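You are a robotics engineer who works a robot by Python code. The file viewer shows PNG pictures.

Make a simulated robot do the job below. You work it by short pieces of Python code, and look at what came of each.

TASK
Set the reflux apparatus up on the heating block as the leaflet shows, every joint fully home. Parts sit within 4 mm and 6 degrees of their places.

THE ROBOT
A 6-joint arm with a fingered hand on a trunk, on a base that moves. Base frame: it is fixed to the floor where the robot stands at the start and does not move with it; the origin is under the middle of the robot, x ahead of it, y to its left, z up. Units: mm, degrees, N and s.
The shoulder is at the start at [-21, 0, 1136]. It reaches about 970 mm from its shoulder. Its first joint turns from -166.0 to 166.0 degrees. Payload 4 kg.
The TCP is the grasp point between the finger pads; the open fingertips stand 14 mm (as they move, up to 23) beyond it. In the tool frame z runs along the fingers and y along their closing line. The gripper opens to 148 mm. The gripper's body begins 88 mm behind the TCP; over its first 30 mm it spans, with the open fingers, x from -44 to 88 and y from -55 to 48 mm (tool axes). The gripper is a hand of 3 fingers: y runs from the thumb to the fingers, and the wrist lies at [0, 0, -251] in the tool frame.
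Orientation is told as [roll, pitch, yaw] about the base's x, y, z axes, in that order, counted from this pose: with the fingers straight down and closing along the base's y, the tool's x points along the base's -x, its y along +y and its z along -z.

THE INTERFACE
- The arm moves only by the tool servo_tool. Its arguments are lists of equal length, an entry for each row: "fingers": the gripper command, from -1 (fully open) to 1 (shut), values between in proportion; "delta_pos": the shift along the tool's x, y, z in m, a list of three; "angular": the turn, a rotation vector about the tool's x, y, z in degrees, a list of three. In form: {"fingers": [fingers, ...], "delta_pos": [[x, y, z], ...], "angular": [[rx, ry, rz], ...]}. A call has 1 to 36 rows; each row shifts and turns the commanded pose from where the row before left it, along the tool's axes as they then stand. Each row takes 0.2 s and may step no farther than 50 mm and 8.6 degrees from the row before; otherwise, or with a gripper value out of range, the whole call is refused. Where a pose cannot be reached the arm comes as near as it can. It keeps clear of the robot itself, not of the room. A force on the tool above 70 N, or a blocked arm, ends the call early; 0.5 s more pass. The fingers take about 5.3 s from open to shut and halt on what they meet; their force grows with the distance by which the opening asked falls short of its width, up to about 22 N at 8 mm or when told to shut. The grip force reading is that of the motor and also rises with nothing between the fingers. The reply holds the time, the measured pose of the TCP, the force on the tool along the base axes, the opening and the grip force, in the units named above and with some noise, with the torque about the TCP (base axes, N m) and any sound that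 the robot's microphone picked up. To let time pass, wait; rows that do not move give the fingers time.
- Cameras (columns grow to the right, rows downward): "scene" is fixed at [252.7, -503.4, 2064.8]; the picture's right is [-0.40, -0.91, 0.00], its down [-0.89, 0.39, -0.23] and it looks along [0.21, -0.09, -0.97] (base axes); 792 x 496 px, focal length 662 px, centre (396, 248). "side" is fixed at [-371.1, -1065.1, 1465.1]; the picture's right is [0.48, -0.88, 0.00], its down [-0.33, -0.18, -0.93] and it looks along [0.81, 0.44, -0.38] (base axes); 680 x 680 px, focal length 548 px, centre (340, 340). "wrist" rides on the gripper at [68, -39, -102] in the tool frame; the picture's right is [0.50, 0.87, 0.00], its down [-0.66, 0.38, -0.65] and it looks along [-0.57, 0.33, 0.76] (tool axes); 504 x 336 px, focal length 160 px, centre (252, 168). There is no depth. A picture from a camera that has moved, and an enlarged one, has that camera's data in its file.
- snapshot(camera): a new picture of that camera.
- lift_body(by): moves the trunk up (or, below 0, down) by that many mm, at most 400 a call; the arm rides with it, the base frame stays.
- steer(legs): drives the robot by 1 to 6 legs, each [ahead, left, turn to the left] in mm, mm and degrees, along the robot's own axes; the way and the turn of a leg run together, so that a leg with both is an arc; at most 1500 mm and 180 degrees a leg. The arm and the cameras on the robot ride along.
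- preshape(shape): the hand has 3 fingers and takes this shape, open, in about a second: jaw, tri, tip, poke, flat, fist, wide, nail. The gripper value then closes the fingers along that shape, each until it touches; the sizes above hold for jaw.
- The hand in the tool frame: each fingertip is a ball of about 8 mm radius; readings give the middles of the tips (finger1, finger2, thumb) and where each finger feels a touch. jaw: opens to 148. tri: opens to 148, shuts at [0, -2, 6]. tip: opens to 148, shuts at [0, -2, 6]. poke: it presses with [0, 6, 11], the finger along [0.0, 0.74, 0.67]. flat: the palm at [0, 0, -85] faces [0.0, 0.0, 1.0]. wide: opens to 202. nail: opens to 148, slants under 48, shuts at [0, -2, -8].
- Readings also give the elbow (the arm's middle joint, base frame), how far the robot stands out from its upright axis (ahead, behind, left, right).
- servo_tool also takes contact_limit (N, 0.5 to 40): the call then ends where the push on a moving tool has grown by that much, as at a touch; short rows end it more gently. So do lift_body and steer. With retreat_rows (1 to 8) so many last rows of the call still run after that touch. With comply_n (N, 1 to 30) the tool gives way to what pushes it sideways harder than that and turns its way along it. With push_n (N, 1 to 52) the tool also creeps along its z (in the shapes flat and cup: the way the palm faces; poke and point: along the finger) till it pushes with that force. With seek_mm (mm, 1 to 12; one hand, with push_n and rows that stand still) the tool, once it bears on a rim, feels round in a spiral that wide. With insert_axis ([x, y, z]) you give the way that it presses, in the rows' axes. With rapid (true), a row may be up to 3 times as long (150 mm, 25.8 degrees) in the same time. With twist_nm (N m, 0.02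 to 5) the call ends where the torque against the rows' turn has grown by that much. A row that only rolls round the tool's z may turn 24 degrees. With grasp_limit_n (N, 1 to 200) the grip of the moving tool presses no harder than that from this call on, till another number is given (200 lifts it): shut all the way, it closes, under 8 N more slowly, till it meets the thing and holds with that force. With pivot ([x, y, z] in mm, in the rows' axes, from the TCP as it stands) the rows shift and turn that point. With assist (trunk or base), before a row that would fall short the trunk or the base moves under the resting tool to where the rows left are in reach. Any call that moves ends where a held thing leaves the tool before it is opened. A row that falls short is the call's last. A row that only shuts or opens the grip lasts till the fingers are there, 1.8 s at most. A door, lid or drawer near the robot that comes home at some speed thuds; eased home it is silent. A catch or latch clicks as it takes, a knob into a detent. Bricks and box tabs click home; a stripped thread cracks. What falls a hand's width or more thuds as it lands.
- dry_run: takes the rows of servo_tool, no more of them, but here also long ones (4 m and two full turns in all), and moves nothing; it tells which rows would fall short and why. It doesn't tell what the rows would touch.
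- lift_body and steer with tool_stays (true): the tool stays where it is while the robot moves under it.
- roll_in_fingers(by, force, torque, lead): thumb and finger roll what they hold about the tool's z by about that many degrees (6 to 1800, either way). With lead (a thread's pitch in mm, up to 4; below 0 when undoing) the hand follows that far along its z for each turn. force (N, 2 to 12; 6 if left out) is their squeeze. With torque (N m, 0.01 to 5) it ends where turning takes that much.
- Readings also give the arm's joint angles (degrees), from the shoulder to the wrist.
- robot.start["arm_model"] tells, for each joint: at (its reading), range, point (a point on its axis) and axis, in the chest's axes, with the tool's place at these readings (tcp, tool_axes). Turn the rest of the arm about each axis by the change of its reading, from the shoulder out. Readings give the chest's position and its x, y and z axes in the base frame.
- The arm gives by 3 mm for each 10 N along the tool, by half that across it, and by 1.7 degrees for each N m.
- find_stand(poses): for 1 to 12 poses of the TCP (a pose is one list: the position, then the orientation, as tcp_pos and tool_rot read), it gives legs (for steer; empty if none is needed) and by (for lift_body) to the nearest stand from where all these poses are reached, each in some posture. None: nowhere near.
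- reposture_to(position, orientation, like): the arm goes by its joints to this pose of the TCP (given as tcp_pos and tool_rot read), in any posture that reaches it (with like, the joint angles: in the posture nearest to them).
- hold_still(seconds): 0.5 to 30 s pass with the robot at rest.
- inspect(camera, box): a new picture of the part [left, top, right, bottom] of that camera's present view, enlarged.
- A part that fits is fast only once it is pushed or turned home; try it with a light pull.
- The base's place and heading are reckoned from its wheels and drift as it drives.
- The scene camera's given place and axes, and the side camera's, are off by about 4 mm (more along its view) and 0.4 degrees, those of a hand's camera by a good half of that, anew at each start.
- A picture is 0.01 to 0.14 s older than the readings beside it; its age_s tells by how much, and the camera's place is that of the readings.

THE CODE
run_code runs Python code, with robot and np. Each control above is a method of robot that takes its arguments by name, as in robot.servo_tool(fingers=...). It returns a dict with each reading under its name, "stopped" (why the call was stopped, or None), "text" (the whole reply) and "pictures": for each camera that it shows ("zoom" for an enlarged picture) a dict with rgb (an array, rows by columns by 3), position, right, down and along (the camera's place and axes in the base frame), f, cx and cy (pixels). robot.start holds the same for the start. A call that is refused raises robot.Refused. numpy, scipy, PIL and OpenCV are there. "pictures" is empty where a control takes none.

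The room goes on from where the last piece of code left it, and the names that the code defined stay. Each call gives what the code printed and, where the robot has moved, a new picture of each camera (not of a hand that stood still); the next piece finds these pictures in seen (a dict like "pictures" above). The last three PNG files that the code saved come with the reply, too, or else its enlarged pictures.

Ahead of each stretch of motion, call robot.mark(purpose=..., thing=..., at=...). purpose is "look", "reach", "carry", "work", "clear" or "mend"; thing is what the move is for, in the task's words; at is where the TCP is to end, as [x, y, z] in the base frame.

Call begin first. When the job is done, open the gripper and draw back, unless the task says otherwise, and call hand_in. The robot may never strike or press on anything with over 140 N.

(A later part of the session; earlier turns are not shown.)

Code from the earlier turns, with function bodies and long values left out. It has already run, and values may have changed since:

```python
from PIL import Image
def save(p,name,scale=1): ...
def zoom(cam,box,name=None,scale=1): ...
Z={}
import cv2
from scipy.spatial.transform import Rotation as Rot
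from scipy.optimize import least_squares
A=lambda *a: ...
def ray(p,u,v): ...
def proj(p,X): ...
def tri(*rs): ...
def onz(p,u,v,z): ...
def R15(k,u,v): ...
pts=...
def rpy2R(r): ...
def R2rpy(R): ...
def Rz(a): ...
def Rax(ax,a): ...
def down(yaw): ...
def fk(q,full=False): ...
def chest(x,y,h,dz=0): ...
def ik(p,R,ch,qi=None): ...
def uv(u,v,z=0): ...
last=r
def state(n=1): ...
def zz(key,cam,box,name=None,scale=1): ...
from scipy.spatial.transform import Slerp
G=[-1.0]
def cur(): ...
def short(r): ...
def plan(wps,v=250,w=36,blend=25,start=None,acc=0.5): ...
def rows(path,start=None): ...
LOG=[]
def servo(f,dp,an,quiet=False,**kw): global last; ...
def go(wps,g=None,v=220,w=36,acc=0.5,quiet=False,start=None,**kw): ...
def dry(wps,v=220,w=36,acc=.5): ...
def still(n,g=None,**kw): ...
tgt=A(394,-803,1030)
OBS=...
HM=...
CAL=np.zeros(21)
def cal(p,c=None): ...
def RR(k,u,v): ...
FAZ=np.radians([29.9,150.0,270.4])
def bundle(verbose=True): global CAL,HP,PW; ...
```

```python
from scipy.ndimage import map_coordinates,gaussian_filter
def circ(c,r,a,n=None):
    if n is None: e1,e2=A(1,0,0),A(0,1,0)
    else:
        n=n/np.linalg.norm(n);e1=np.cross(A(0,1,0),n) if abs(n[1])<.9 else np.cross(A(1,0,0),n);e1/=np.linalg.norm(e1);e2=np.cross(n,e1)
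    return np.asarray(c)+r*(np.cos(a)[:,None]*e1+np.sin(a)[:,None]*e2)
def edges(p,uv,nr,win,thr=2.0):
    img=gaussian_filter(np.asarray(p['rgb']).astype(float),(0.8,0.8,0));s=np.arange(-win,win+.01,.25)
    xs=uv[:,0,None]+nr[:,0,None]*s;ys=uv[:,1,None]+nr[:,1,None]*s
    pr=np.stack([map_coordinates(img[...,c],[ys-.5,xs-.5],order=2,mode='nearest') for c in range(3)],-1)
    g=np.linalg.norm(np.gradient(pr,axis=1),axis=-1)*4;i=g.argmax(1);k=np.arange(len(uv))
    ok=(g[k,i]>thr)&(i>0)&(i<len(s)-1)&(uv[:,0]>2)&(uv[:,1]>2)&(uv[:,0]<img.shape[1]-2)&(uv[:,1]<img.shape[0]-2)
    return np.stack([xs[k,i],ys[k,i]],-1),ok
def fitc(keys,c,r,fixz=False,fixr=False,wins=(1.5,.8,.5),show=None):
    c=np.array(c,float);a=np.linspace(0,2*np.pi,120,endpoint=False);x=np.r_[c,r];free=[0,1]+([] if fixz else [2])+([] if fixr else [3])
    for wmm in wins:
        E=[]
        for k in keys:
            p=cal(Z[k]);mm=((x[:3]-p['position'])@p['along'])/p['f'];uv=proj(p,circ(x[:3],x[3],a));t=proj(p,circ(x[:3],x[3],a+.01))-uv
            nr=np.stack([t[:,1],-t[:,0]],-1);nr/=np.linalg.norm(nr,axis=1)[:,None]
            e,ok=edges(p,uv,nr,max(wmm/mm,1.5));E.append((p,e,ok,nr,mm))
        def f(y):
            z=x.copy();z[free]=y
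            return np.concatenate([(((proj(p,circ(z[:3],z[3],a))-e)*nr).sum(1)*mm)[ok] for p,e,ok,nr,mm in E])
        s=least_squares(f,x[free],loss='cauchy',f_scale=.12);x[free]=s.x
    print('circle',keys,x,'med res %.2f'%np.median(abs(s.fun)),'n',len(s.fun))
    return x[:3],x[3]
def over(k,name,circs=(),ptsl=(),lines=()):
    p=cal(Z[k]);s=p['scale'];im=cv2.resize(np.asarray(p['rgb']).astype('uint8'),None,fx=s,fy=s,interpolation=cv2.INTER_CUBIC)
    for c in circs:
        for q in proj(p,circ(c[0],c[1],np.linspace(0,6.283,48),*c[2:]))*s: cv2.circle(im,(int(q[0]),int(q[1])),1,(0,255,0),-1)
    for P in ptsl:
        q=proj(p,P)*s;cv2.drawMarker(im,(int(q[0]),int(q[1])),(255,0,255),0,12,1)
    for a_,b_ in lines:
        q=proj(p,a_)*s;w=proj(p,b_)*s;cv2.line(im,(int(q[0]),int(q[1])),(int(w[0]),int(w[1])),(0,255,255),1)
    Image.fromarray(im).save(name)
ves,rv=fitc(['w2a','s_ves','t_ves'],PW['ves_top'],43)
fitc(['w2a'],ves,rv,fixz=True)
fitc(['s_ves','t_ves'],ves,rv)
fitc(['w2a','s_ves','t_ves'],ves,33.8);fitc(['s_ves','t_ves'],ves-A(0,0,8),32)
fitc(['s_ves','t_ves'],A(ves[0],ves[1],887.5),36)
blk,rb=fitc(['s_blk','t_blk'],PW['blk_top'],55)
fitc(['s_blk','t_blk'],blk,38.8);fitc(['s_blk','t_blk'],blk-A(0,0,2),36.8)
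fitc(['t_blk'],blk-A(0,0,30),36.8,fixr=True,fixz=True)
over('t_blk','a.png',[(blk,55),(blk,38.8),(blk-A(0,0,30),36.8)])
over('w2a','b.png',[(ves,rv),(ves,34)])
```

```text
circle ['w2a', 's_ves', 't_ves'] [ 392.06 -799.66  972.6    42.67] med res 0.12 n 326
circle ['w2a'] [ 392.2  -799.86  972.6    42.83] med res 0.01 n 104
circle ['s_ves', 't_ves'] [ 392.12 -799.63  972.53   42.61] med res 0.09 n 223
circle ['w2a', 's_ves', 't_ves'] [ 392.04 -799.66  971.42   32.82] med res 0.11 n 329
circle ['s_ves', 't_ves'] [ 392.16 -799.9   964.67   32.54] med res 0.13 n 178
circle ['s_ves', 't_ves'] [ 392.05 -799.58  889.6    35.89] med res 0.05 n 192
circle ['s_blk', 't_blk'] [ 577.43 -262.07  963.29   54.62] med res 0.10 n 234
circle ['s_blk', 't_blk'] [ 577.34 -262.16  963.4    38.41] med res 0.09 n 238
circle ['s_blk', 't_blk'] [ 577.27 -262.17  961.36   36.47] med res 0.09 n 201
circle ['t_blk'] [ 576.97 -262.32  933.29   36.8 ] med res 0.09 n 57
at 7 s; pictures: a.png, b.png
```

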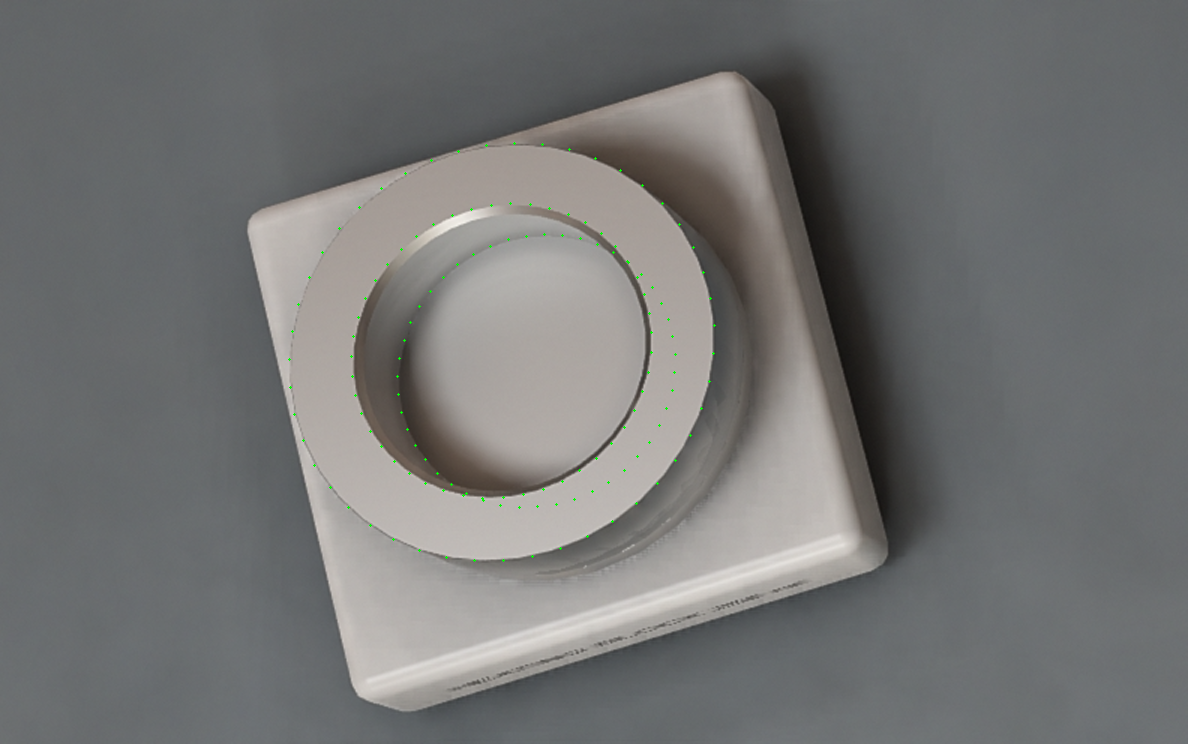

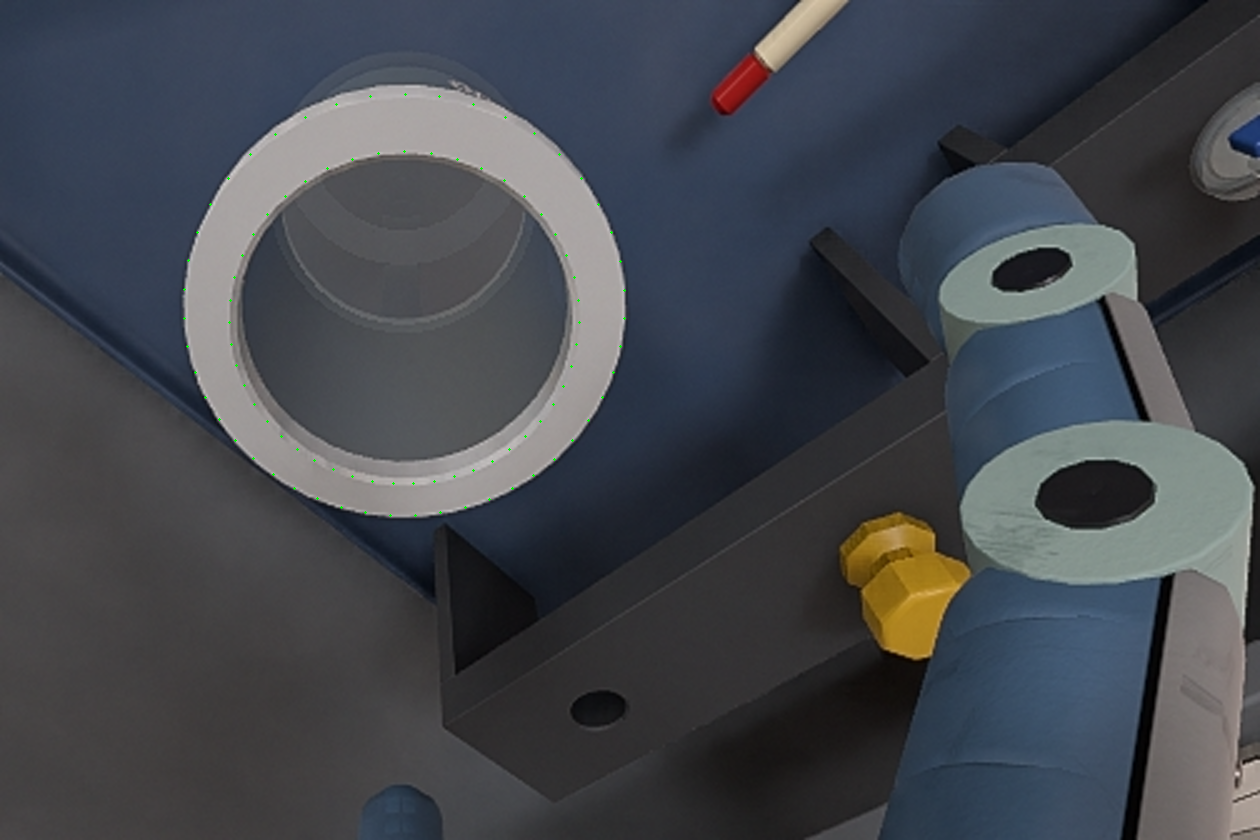

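```python
def gw(w): return 1-2*w/148
robot.mark(purpose='reach',thing='reaction vessel',at=[392.1,-799.8,969])
r=go([(A(392.1,-799.8,969),down(-95))],g=gw(104),v=55)
zz('s3','side',[360,370,490,500],'a.png',1.5)
zz('w3','wrist',[126,70,378,260],'b.png',2.5)
c,_=fitc(['w3'],ves,42.85,fixr=True);p,R=cur();print(R.T@(c-p))
```

```text
stopped=None; time_s=9.3; tcp_pos=[391.9, -799.8, 968.4]; tool_rot=[0.0, 0.0, -95.0]; ft_force=[-0.2, 0.0, 0.0]; wrist_torque=[0.0, 0.01, -0.05]; grip_width=102.5; finger_force=0.0; fingertips=[[50.1, 29.9, 5.9], [-50.8, 29.6, 5.7], [0.5, -61.8, 6.2]]; joint angles=[28.7, 31.7, 0.0, 91.2, 4.3, 51.0, -46.3] {"joints allow a turn about the tool's z of": [220.0, -120.0]}
circle ['w3'] [ 391.22 -799.76  971.97   42.85] med res 0.10 n 114
[-0.02 -0.68 -3.57]
at 9 s; pictures: scene, wrist, side, a.png, b.png
```

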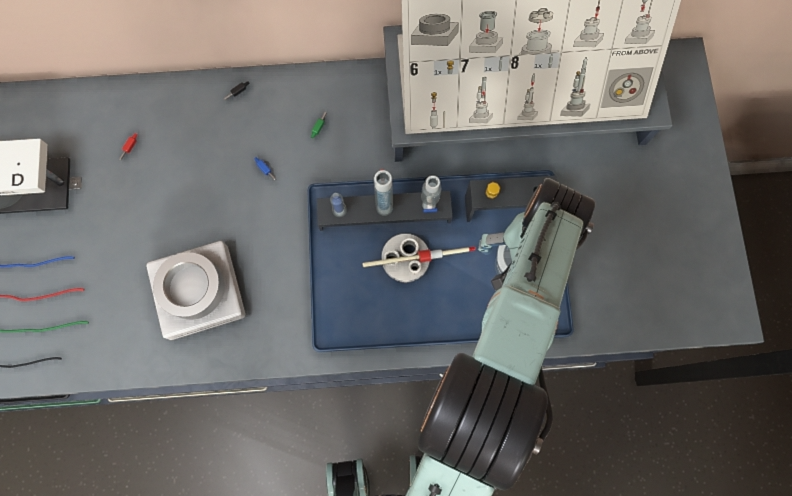

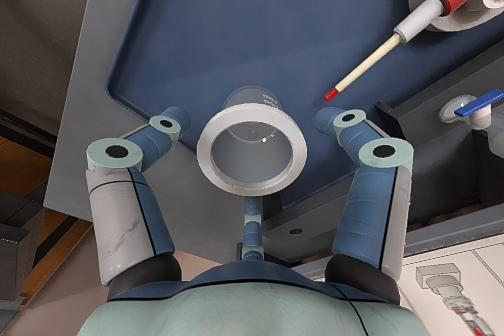

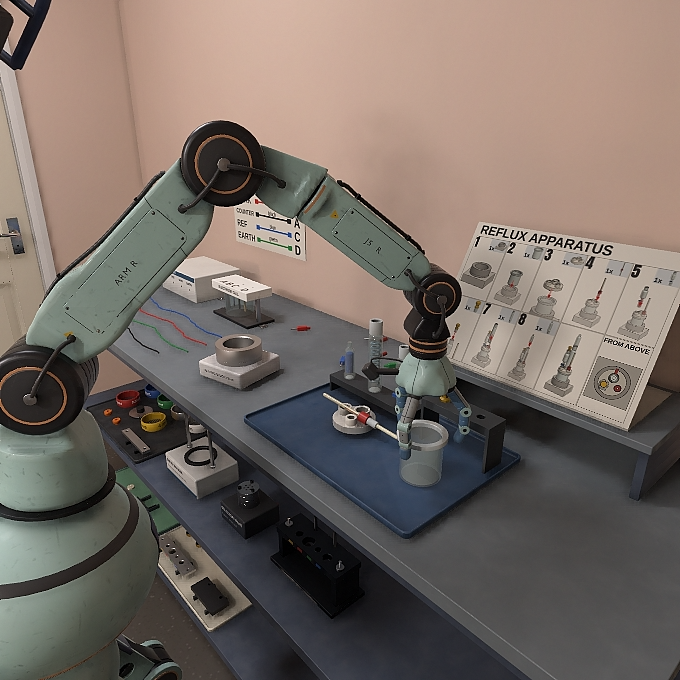

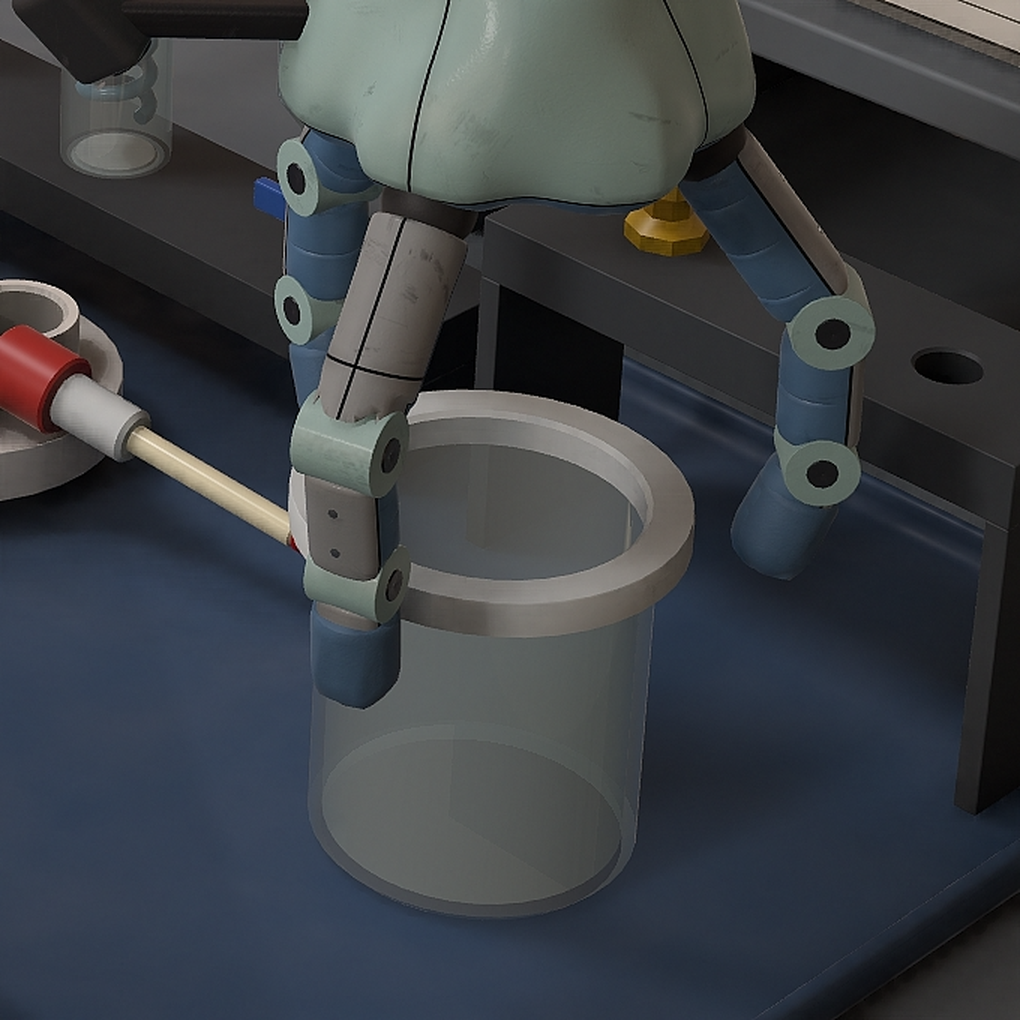

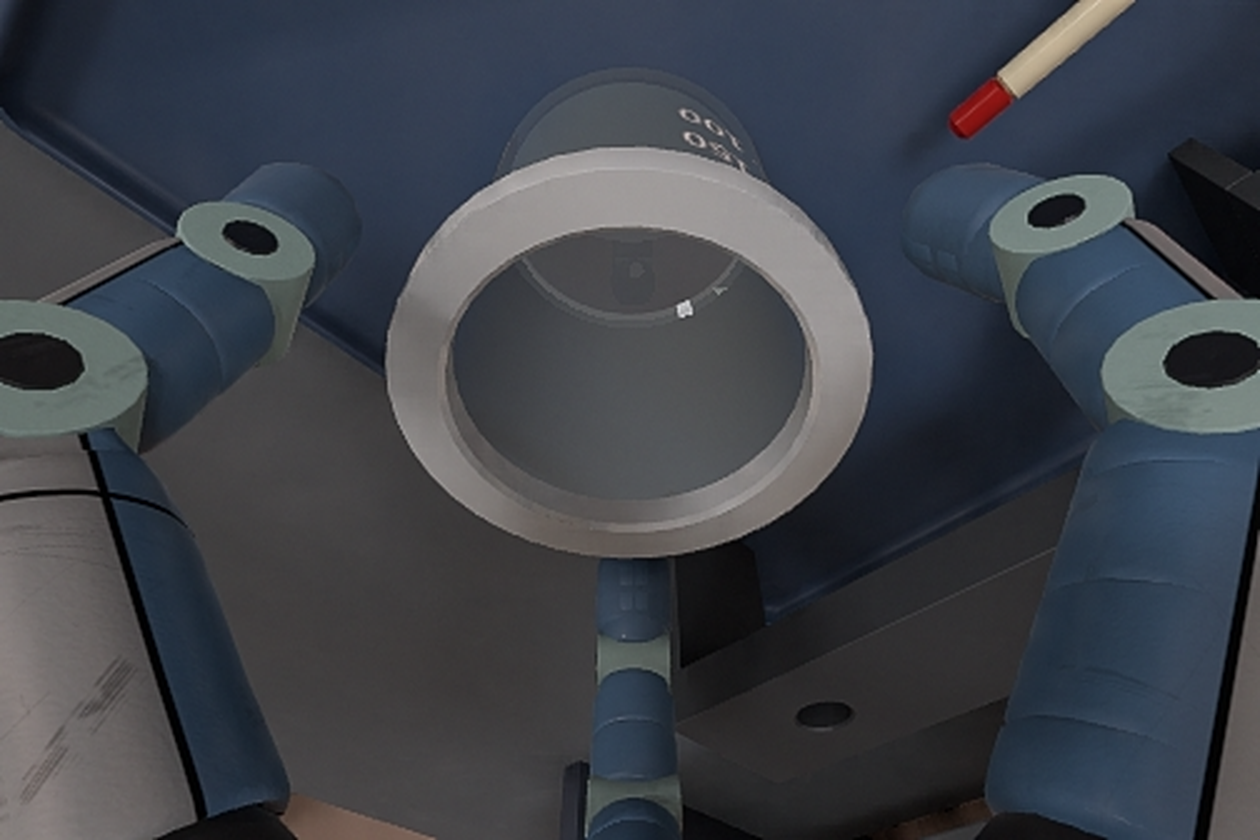

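```python
r=servo([1,1,1],[[0,0.001,-0.004],[0,0,0],[0,0,0]],[[0,0,0]]*3,grasp_limit_n=15)
print(r['text'])
zz('w4','wrist',[126,70,378,260],'b.png',2.5)
c,_=fitc(['w4'],ves,42.85,fixr=True);p,R=cur();print(R.T@(c-p))
```

```text
stopped=None; time_s=10.4; tcp_pos=[394.6, -800.8, 973.2]; tool_rot=[0.0, -0.1, -95.0]; ft_force=[-0.1, 0.2, 0.0]; wrist_torque=[0.0, -0.01, 0.01]; grip_width=89.3; finger_force=0.8; fingertips=[[43.4, 23.7, 6.3], [-41.7, 23.7, 5.6], [0.2, -58.0, 6.9]]; joint angles=[28.7, 31.5, 0.0, 90.8, 4.2, 51.6, -46.2] {'mean force': [0.06, -0.27, -0.02], 'touch': [[37.5, 21.5, 5.4], [-36.1, 20.6, 5.1], None], "joints allow a turn about the tool's z of": [220.0, -120.0]}
time_s: 10.4
tcp_pos: [394.6, -800.8, 973.2]
tool_rot: [0.0, -0.1, -95.0]
ft_force: [-0.1, 0.2, 0.0]
mean force: [0.06, -0.27, -0.02]
wrist_torque: [0.0, -0.01, 0.01]
grip_width: 89.3
finger_force: 0.8
shape: jaw
fingertips: [[43.4, 23.7, 6.3], [-41.7, 23.7, 5.6], [0.2, -58.0, 6.9]]
touch: [[37.5, 21.5, 5.4], [-36.1, 20.6, 5.1], -]
joint angles: [28.7, 31.5, 0.0, 90.8, 4.2, 51.6, -46.2]
elbow: [210.2, -571.1, 1408.5]
joints allow a turn about the tool's z of: [220.0, -120.0]
trunk travel left (down, up): [-284.0, 33.0]
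robot x, y, heading: [43.6, -390.5, -20.2]
stands out: [529.0, 270.0, 358.0, 321.0]
chest position: [-2.0, -378.2, 1139.9]
chest axes: [[0.9317, -0.3424, -0.1214], [0.3449, 0.9386, 0.0], [0.114, -0.0419, 0.9926]]
circle ['w4'] [ 392.24 -798.52  971.56   42.85] med res 0.09 n 113
[ 2.07 -2.55  1.64]
at 11 s; pictures: scene, wrist, side, b.png
```

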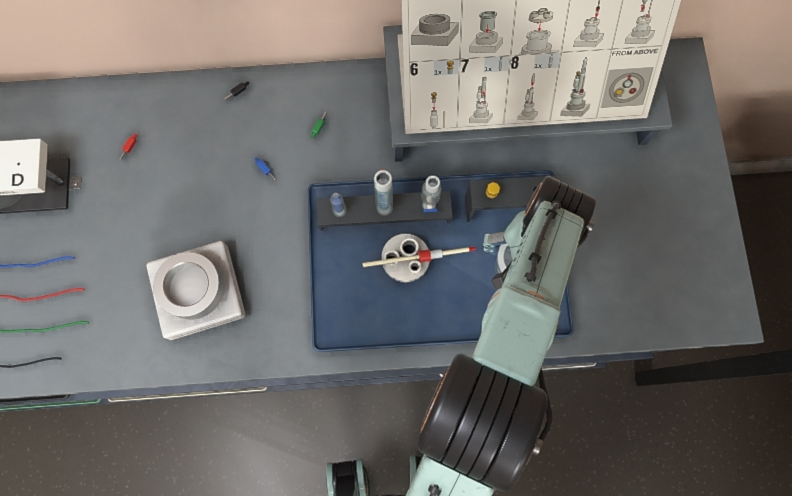

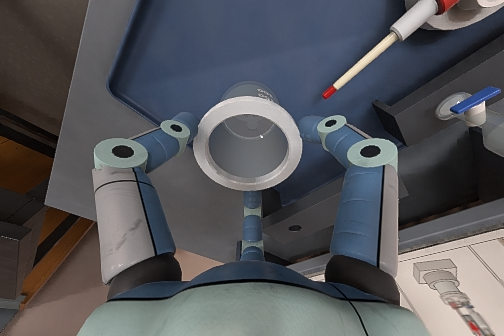

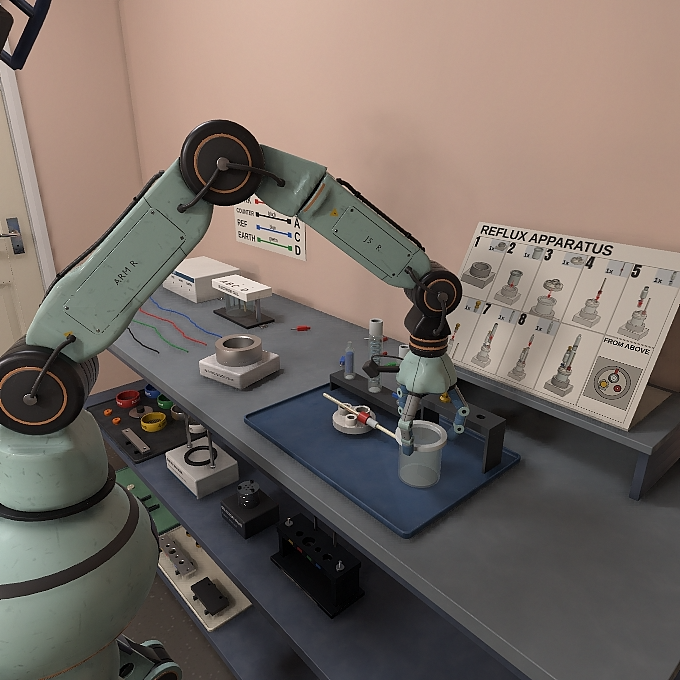

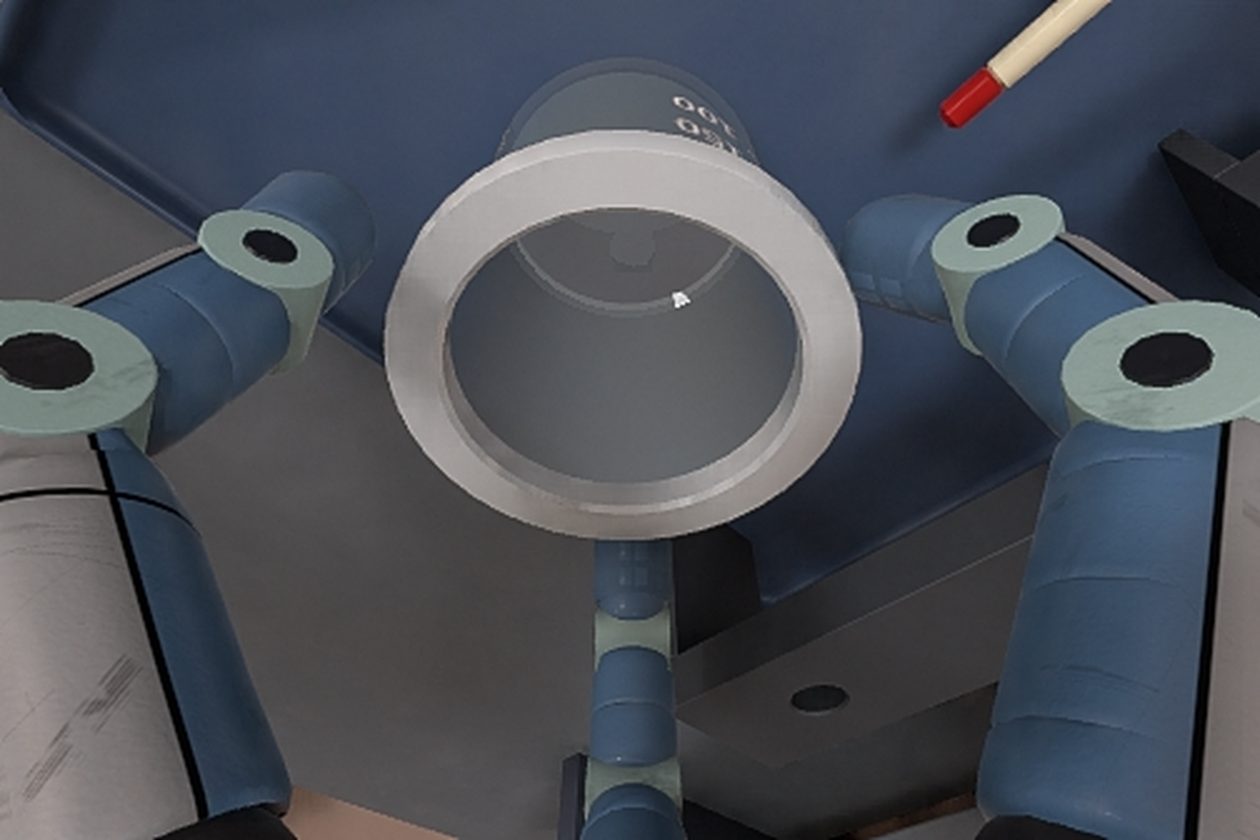

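```python
r=still(4,1)
zz('w4','wrist',[126,70,378,260],'b.png',2.5)
c,_=fitc(['w4'],c,42.85,fixr=True,wins=(3,1.5,.8,.5));p,R=cur();print(R.T@(c-p))
```

```text
stopped=None; time_s=11.7; tcp_pos=[394.5, -800.9, 972.8]; tool_rot=[0.0, -0.1, -95.0]; ft_force=[0.3, -1.0, 0.6]; wrist_torque=[-0.03, 0.02, 0.01]; grip_width=81.0; finger_force=15.3; fingertips=[[40.0, 23.2, 5.5], [-38.3, 22.2, 4.8], [-0.7, -51.6, 5.8]]; joint angles=[28.7, 31.5, 0.0, 90.8, 4.2, 51.6, -46.2] {'mean force': [-0.21, 0.03, -0.03], 'touch': [[36.2, 18.7, 6.4], [-33.9, 19.1, 4.7], [-0.3, -47.2, 6.1]], "joints allow a turn about the tool's z of": [220.0, -120.0]}
circle ['w4'] [ 389.35 -797.28  971.69   42.85] med res 0.11 n 107
[ 3.16 -5.45  1.1 ]
at 12 s; pictures: scene, wrist, side, b.png
```

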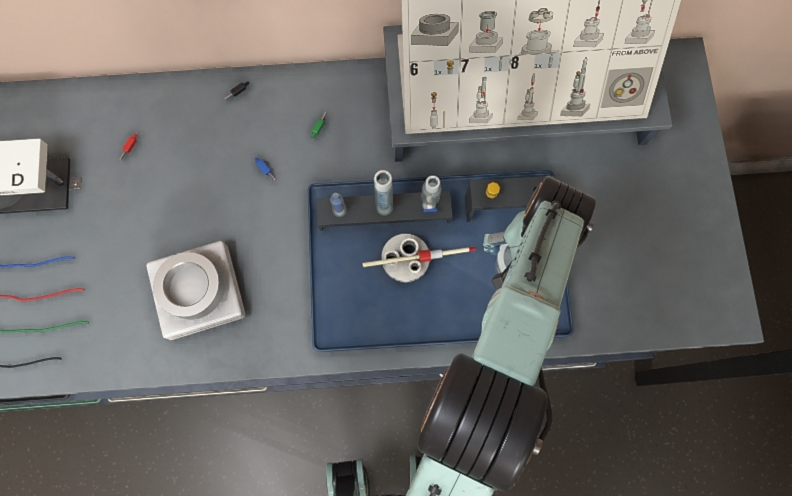

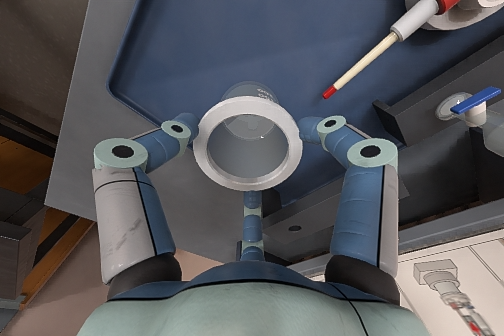

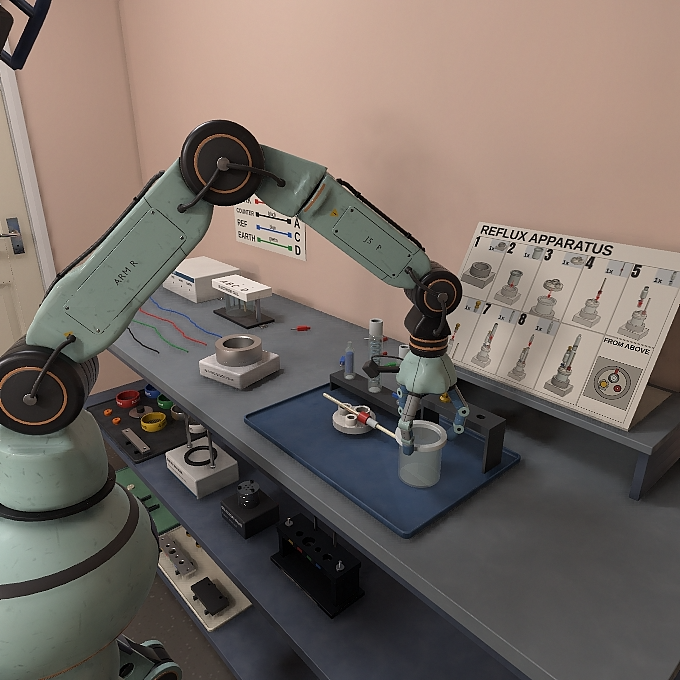

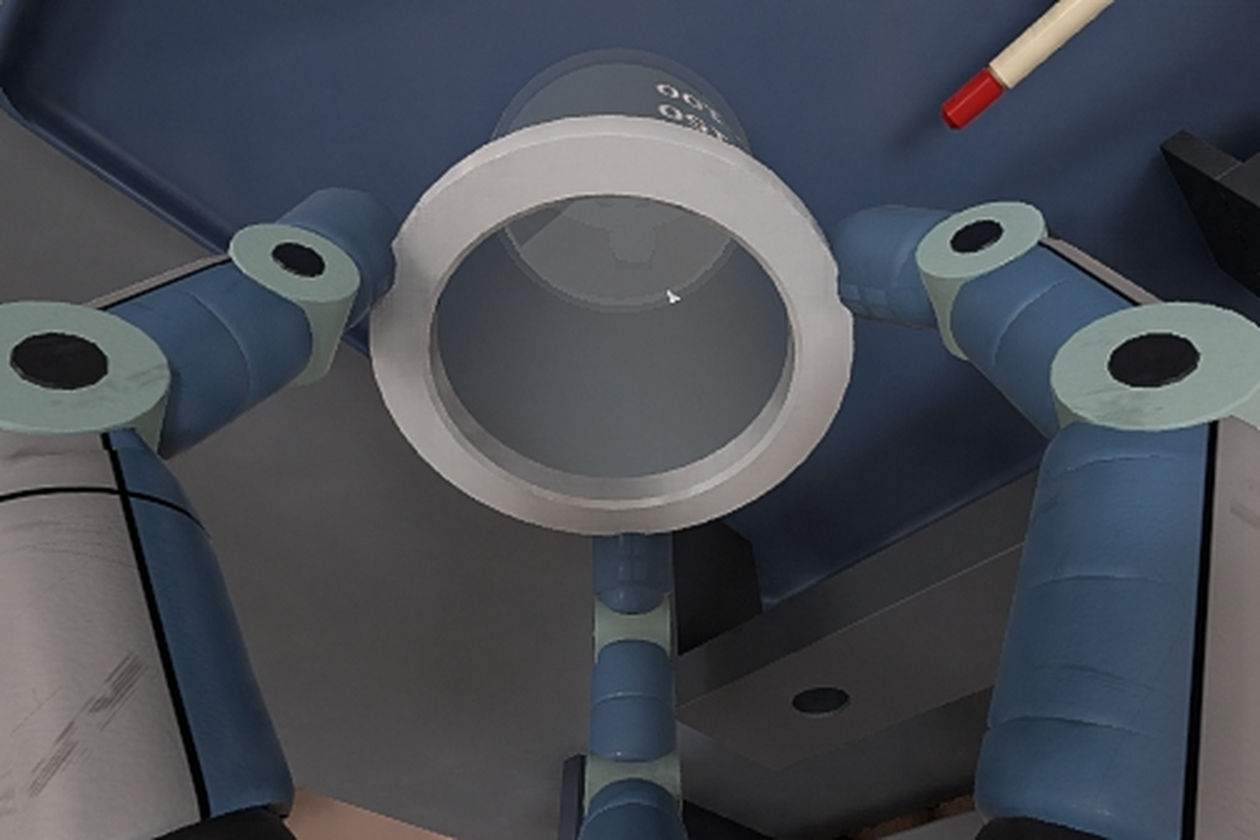

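```python
off=A(2.0,-5.0,0)
p,R=cur();Rb=down(-83)
tgt=A(blk[0],blk[1],1062)-Rb@off
robot.mark(purpose='carry',thing='reaction vessel',at=(tgt-A(0,0,43)).tolist())
r=go([(p+A(-3,2,60),None,110),(p+A(5,60,105),down(-93)),(tgt+A(-25,-55,18),down(-84)),(tgt,Rb,120)],v=220,acc=.6)
zz('s5','side',[180,260,310,390],'a.png',1.5)
zz('w5','wrist',[150,50,354,200],'b.png',2.5)
```

```text
stopped=stopped in row 6: the held thing left the tool; the commanded pose is now the measured one; time_s=13.3; tcp_pos=[396.9, -764.2, 1053.5]; tool_rot=[-0.2, 0.1, -93.8]; ft_force=[0.2, 1.0, -0.3]; wrist_torque=[-0.01, 0.0, -0.01]; grip_width=34.1; finger_force=0.1; fingertips=[[19.0, 10.5, 5.7], [-18.4, 10.7, 6.1], [-0.4, -28.2, 6.1]]; joint angles=[26.2, 22.2, 0.0, 91.9, 3.5, 59.9, -44.2] {"joints allow a turn about the tool's z of": [210.0, -120.0], 'stopped in row 6': 'the held thing left the tool; the commanded pose is now the measured one'}
at 14 s; pictures: scene, wrist, side, a.png, b.png
```

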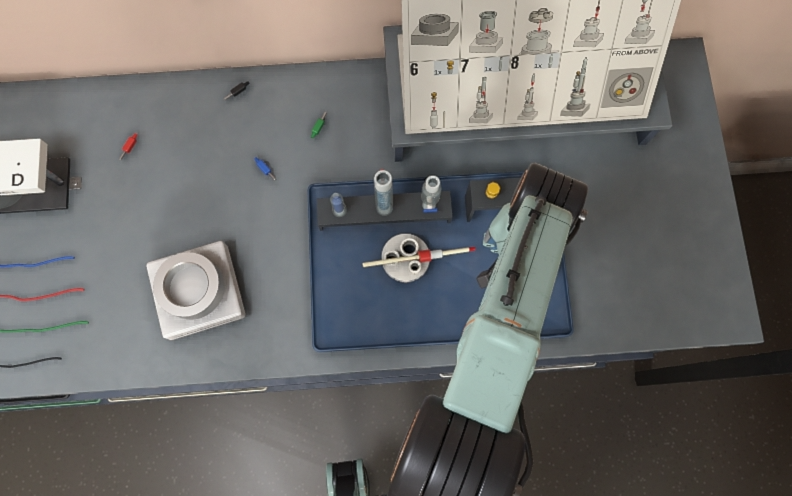

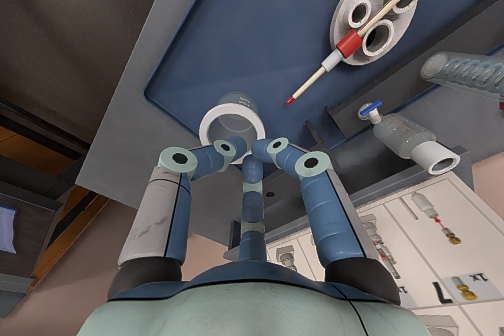

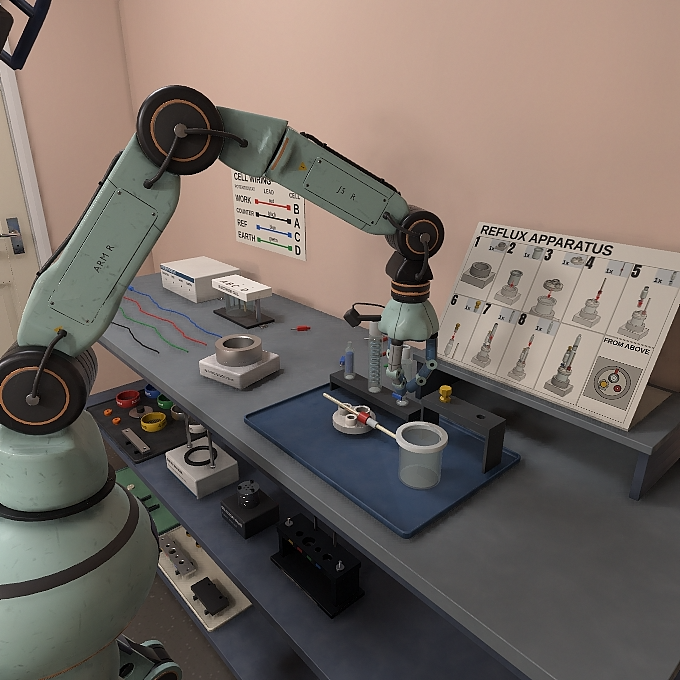

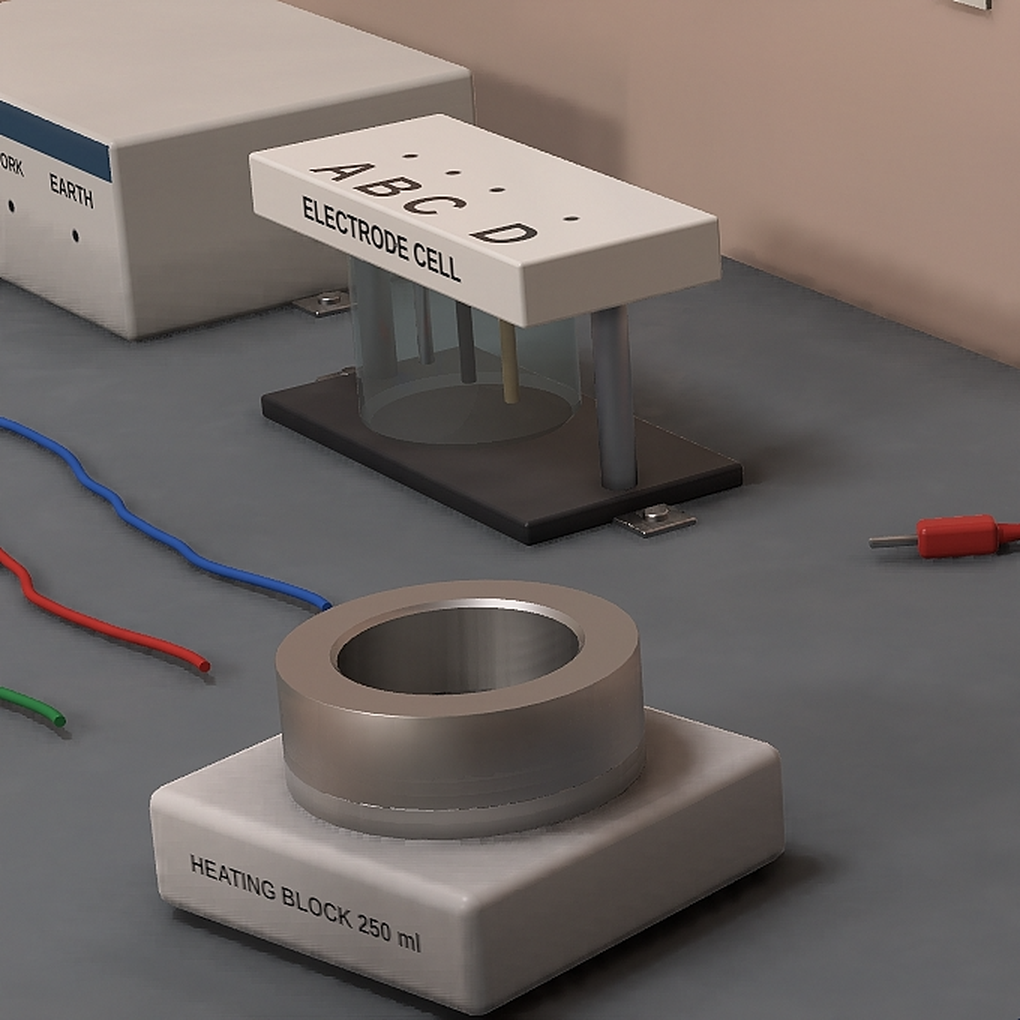

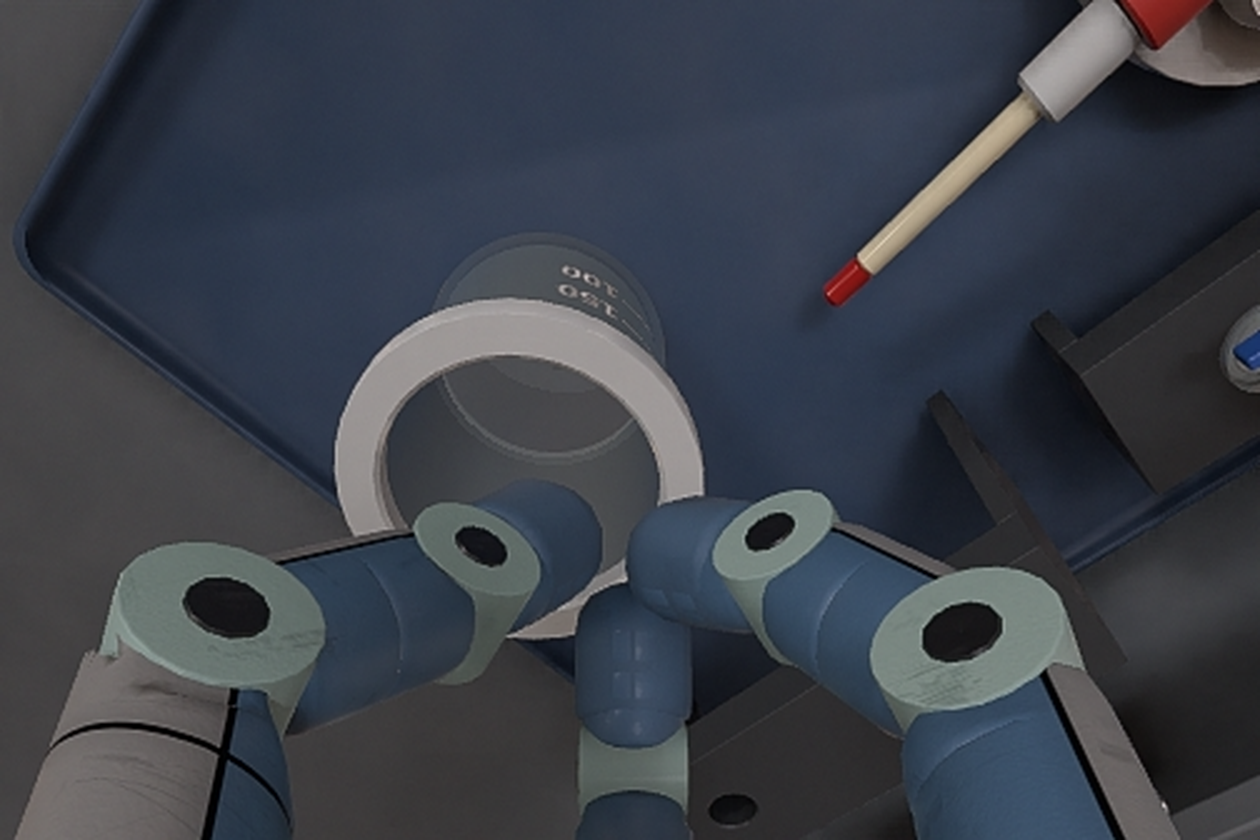

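```python
zz('s6','side',[372,402,472,502])
c,_=fitc(['w5','s6'],A(389.5,-797.5,972.5),42.7,fixr=True,fixz=True,wins=(4,2,1,.5))
fitc(['s6'],c,42.7,fixz=True);fitc(['w5'],c,42.7,fixz=True);fitc(['w5'],c-A(0,0,1.3),32.7,fixz=True)
Rv=down(-95);off=A(1,-3.5,0);tg=A(c[0],c[1],954)-Rv@off
robot.mark(purpose='mend',thing='reaction vessel',at=tg.tolist())
r=go([(A(tg[0],tg[1],998),Rv)],g=gw(106),v=35)
if r['grip_width']<102: r=still(3)
if r['grip_width']>100:
    r=go([(tg,Rv)],v=60)
zz('s7','side',[360,370,490,500],'a.png',1.5)
```

```text
circle ['w5', 's6'] [ 385.18 -800.47  972.5    42.7 ] med res 0.12 n 189
circle ['s6'] [ 385.32 -800.52  972.5    42.59] med res 0.05 n 119
circle ['w5'] [ 384.96 -800.34  972.5    42.74] med res 0.19 n 71
circle ['w5'] [ 384.4  -799.59  971.2    32.58] med res 0.14 n 82
stopped=None; time_s=17.2; tcp_pos=[387.8, -801.9, 997.0]; tool_rot=[0.3, 0.1, -94.8]; ft_force=[-0.8, -0.4, -0.6]; wrist_torque=[0.01, 0.03, 0.0]; grip_width=102.1; finger_force=0.0; fingertips=[[53.0, 29.7, 6.4], [-53.0, 30.1, 6.5], [0.4, -61.0, 5.5]]; joint angles=[29.5, 29.2, 0.0, 90.4, 4.6, 54.3, -47.3] {"joints allow a turn about the tool's z of": [220.0, -120.0]}
stopped=None; time_s=19.1; tcp_pos=[388.7, -800.7, 954.0]; tool_rot=[-0.1, -0.2, -95.3]; ft_force=[0.2, 0.3, -0.4]; wrist_torque=[-0.02, 0.01, 0.02]; grip_width=102.1; finger_force=0.1; fingertips=[[53.0, 29.7, 6.4], [-53.0, 30.1, 6.5], [0.4, -61.0, 5.5]]; joint angles=[28.9, 32.7, 0.0, 92.3, 4.2, 48.8, -46.4] {"joints allow a turn about the tool's z of": [220.0, -120.0]}
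at 19 s; pictures: scene, wrist, side, a.png
```

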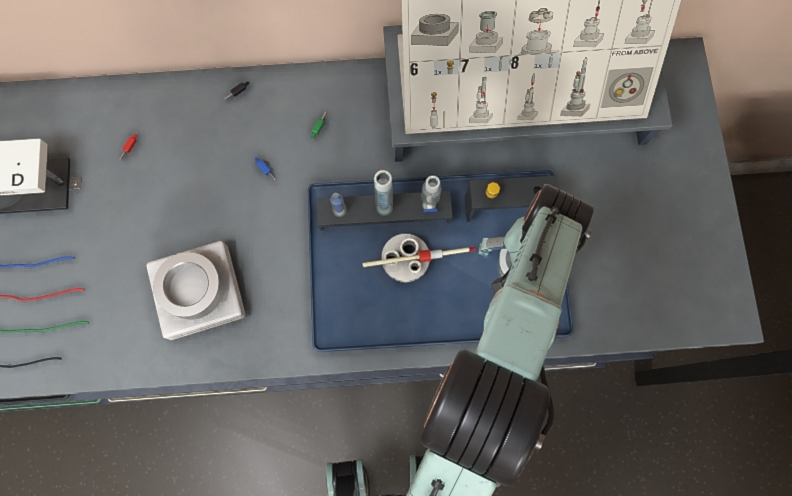

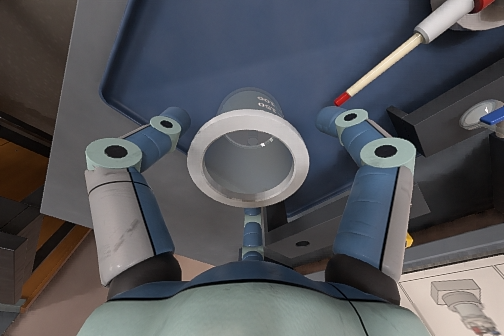

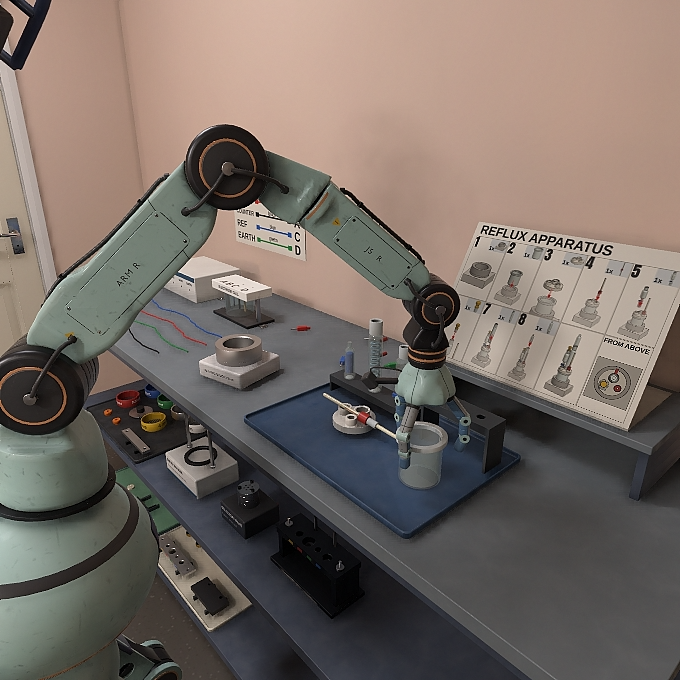

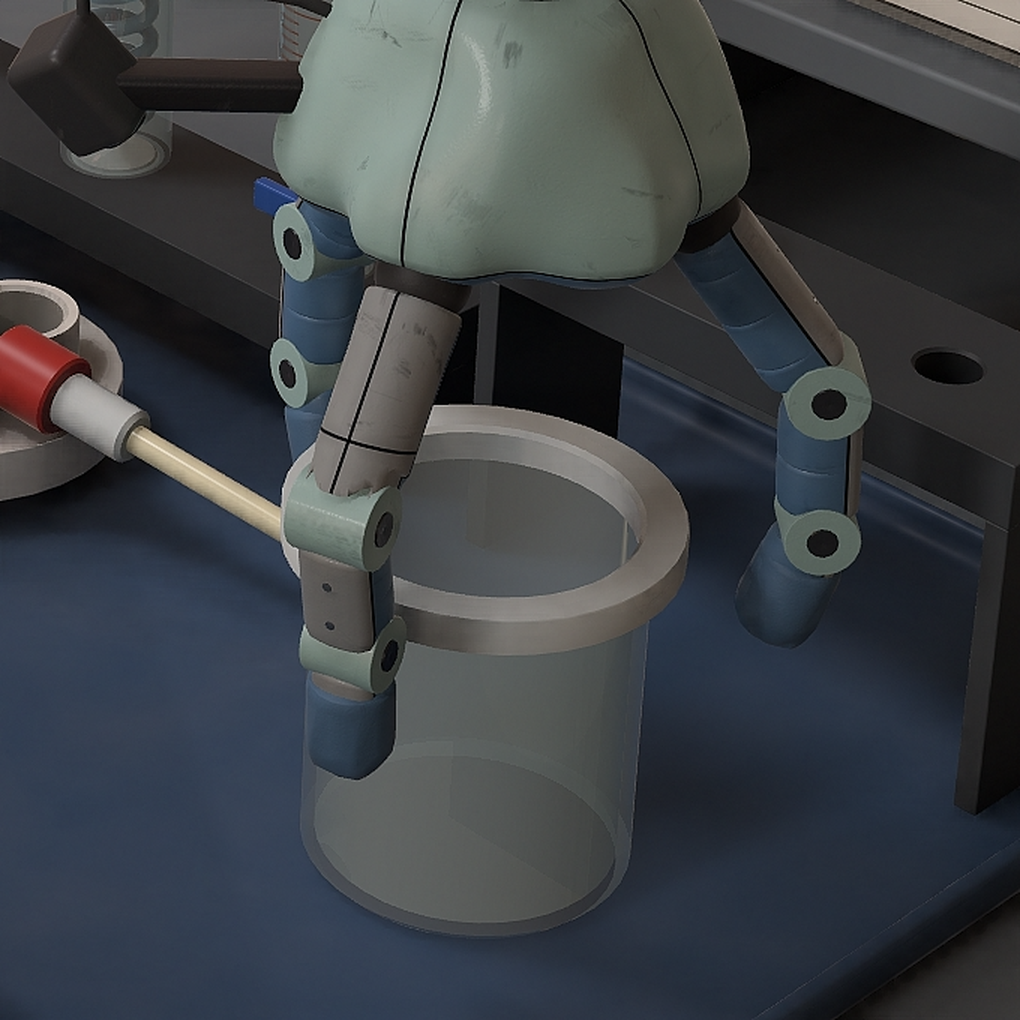

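```python
r=still(3,1,grasp_limit_n=15)
zz('s8','side',[360,370,490,500],'a.png',1.5)
zz('w8','wrist',[126,70,378,260],'b.png',2.5)
c,_=fitc(['w8','s8'],c,42.75,fixr=True,wins=(4,2,1,.5));p,R=cur();print(R.T@(c-p))
```

```text
stopped=None; time_s=21.6; tcp_pos=[389.0, -800.6, 954.0]; tool_rot=[-0.3, -0.1, -95.3]; ft_force=[0.1, 0.0, 0.1]; wrist_torque=[-0.03, -0.09, 0.01]; grip_width=69.0; finger_force=14.7; fingertips=[[32.9, 19.8, 5.4], [-33.8, 19.5, 5.7], [0.8, -44.1, 5.2]]; joint angles=[28.9, 32.9, 0.0, 91.9, 4.1, 49.3, -46.2] {'mean force': [0.25, 0.07, 0.07], 'touch': [[29.9, 17.2, 5.5], [-30.1, 17.0, 5.2], [0.5, -42.9, -8.5]], "joints allow a turn about the tool's z of": [220.0, -120.0]}
circle ['w8', 's8'] [ 386.21 -799.7   972.69   42.75] med res 0.21 n 129
[  0.61  -2.96 -18.67]
at 22 s; pictures: scene, wrist, side, a.png, b.png
```

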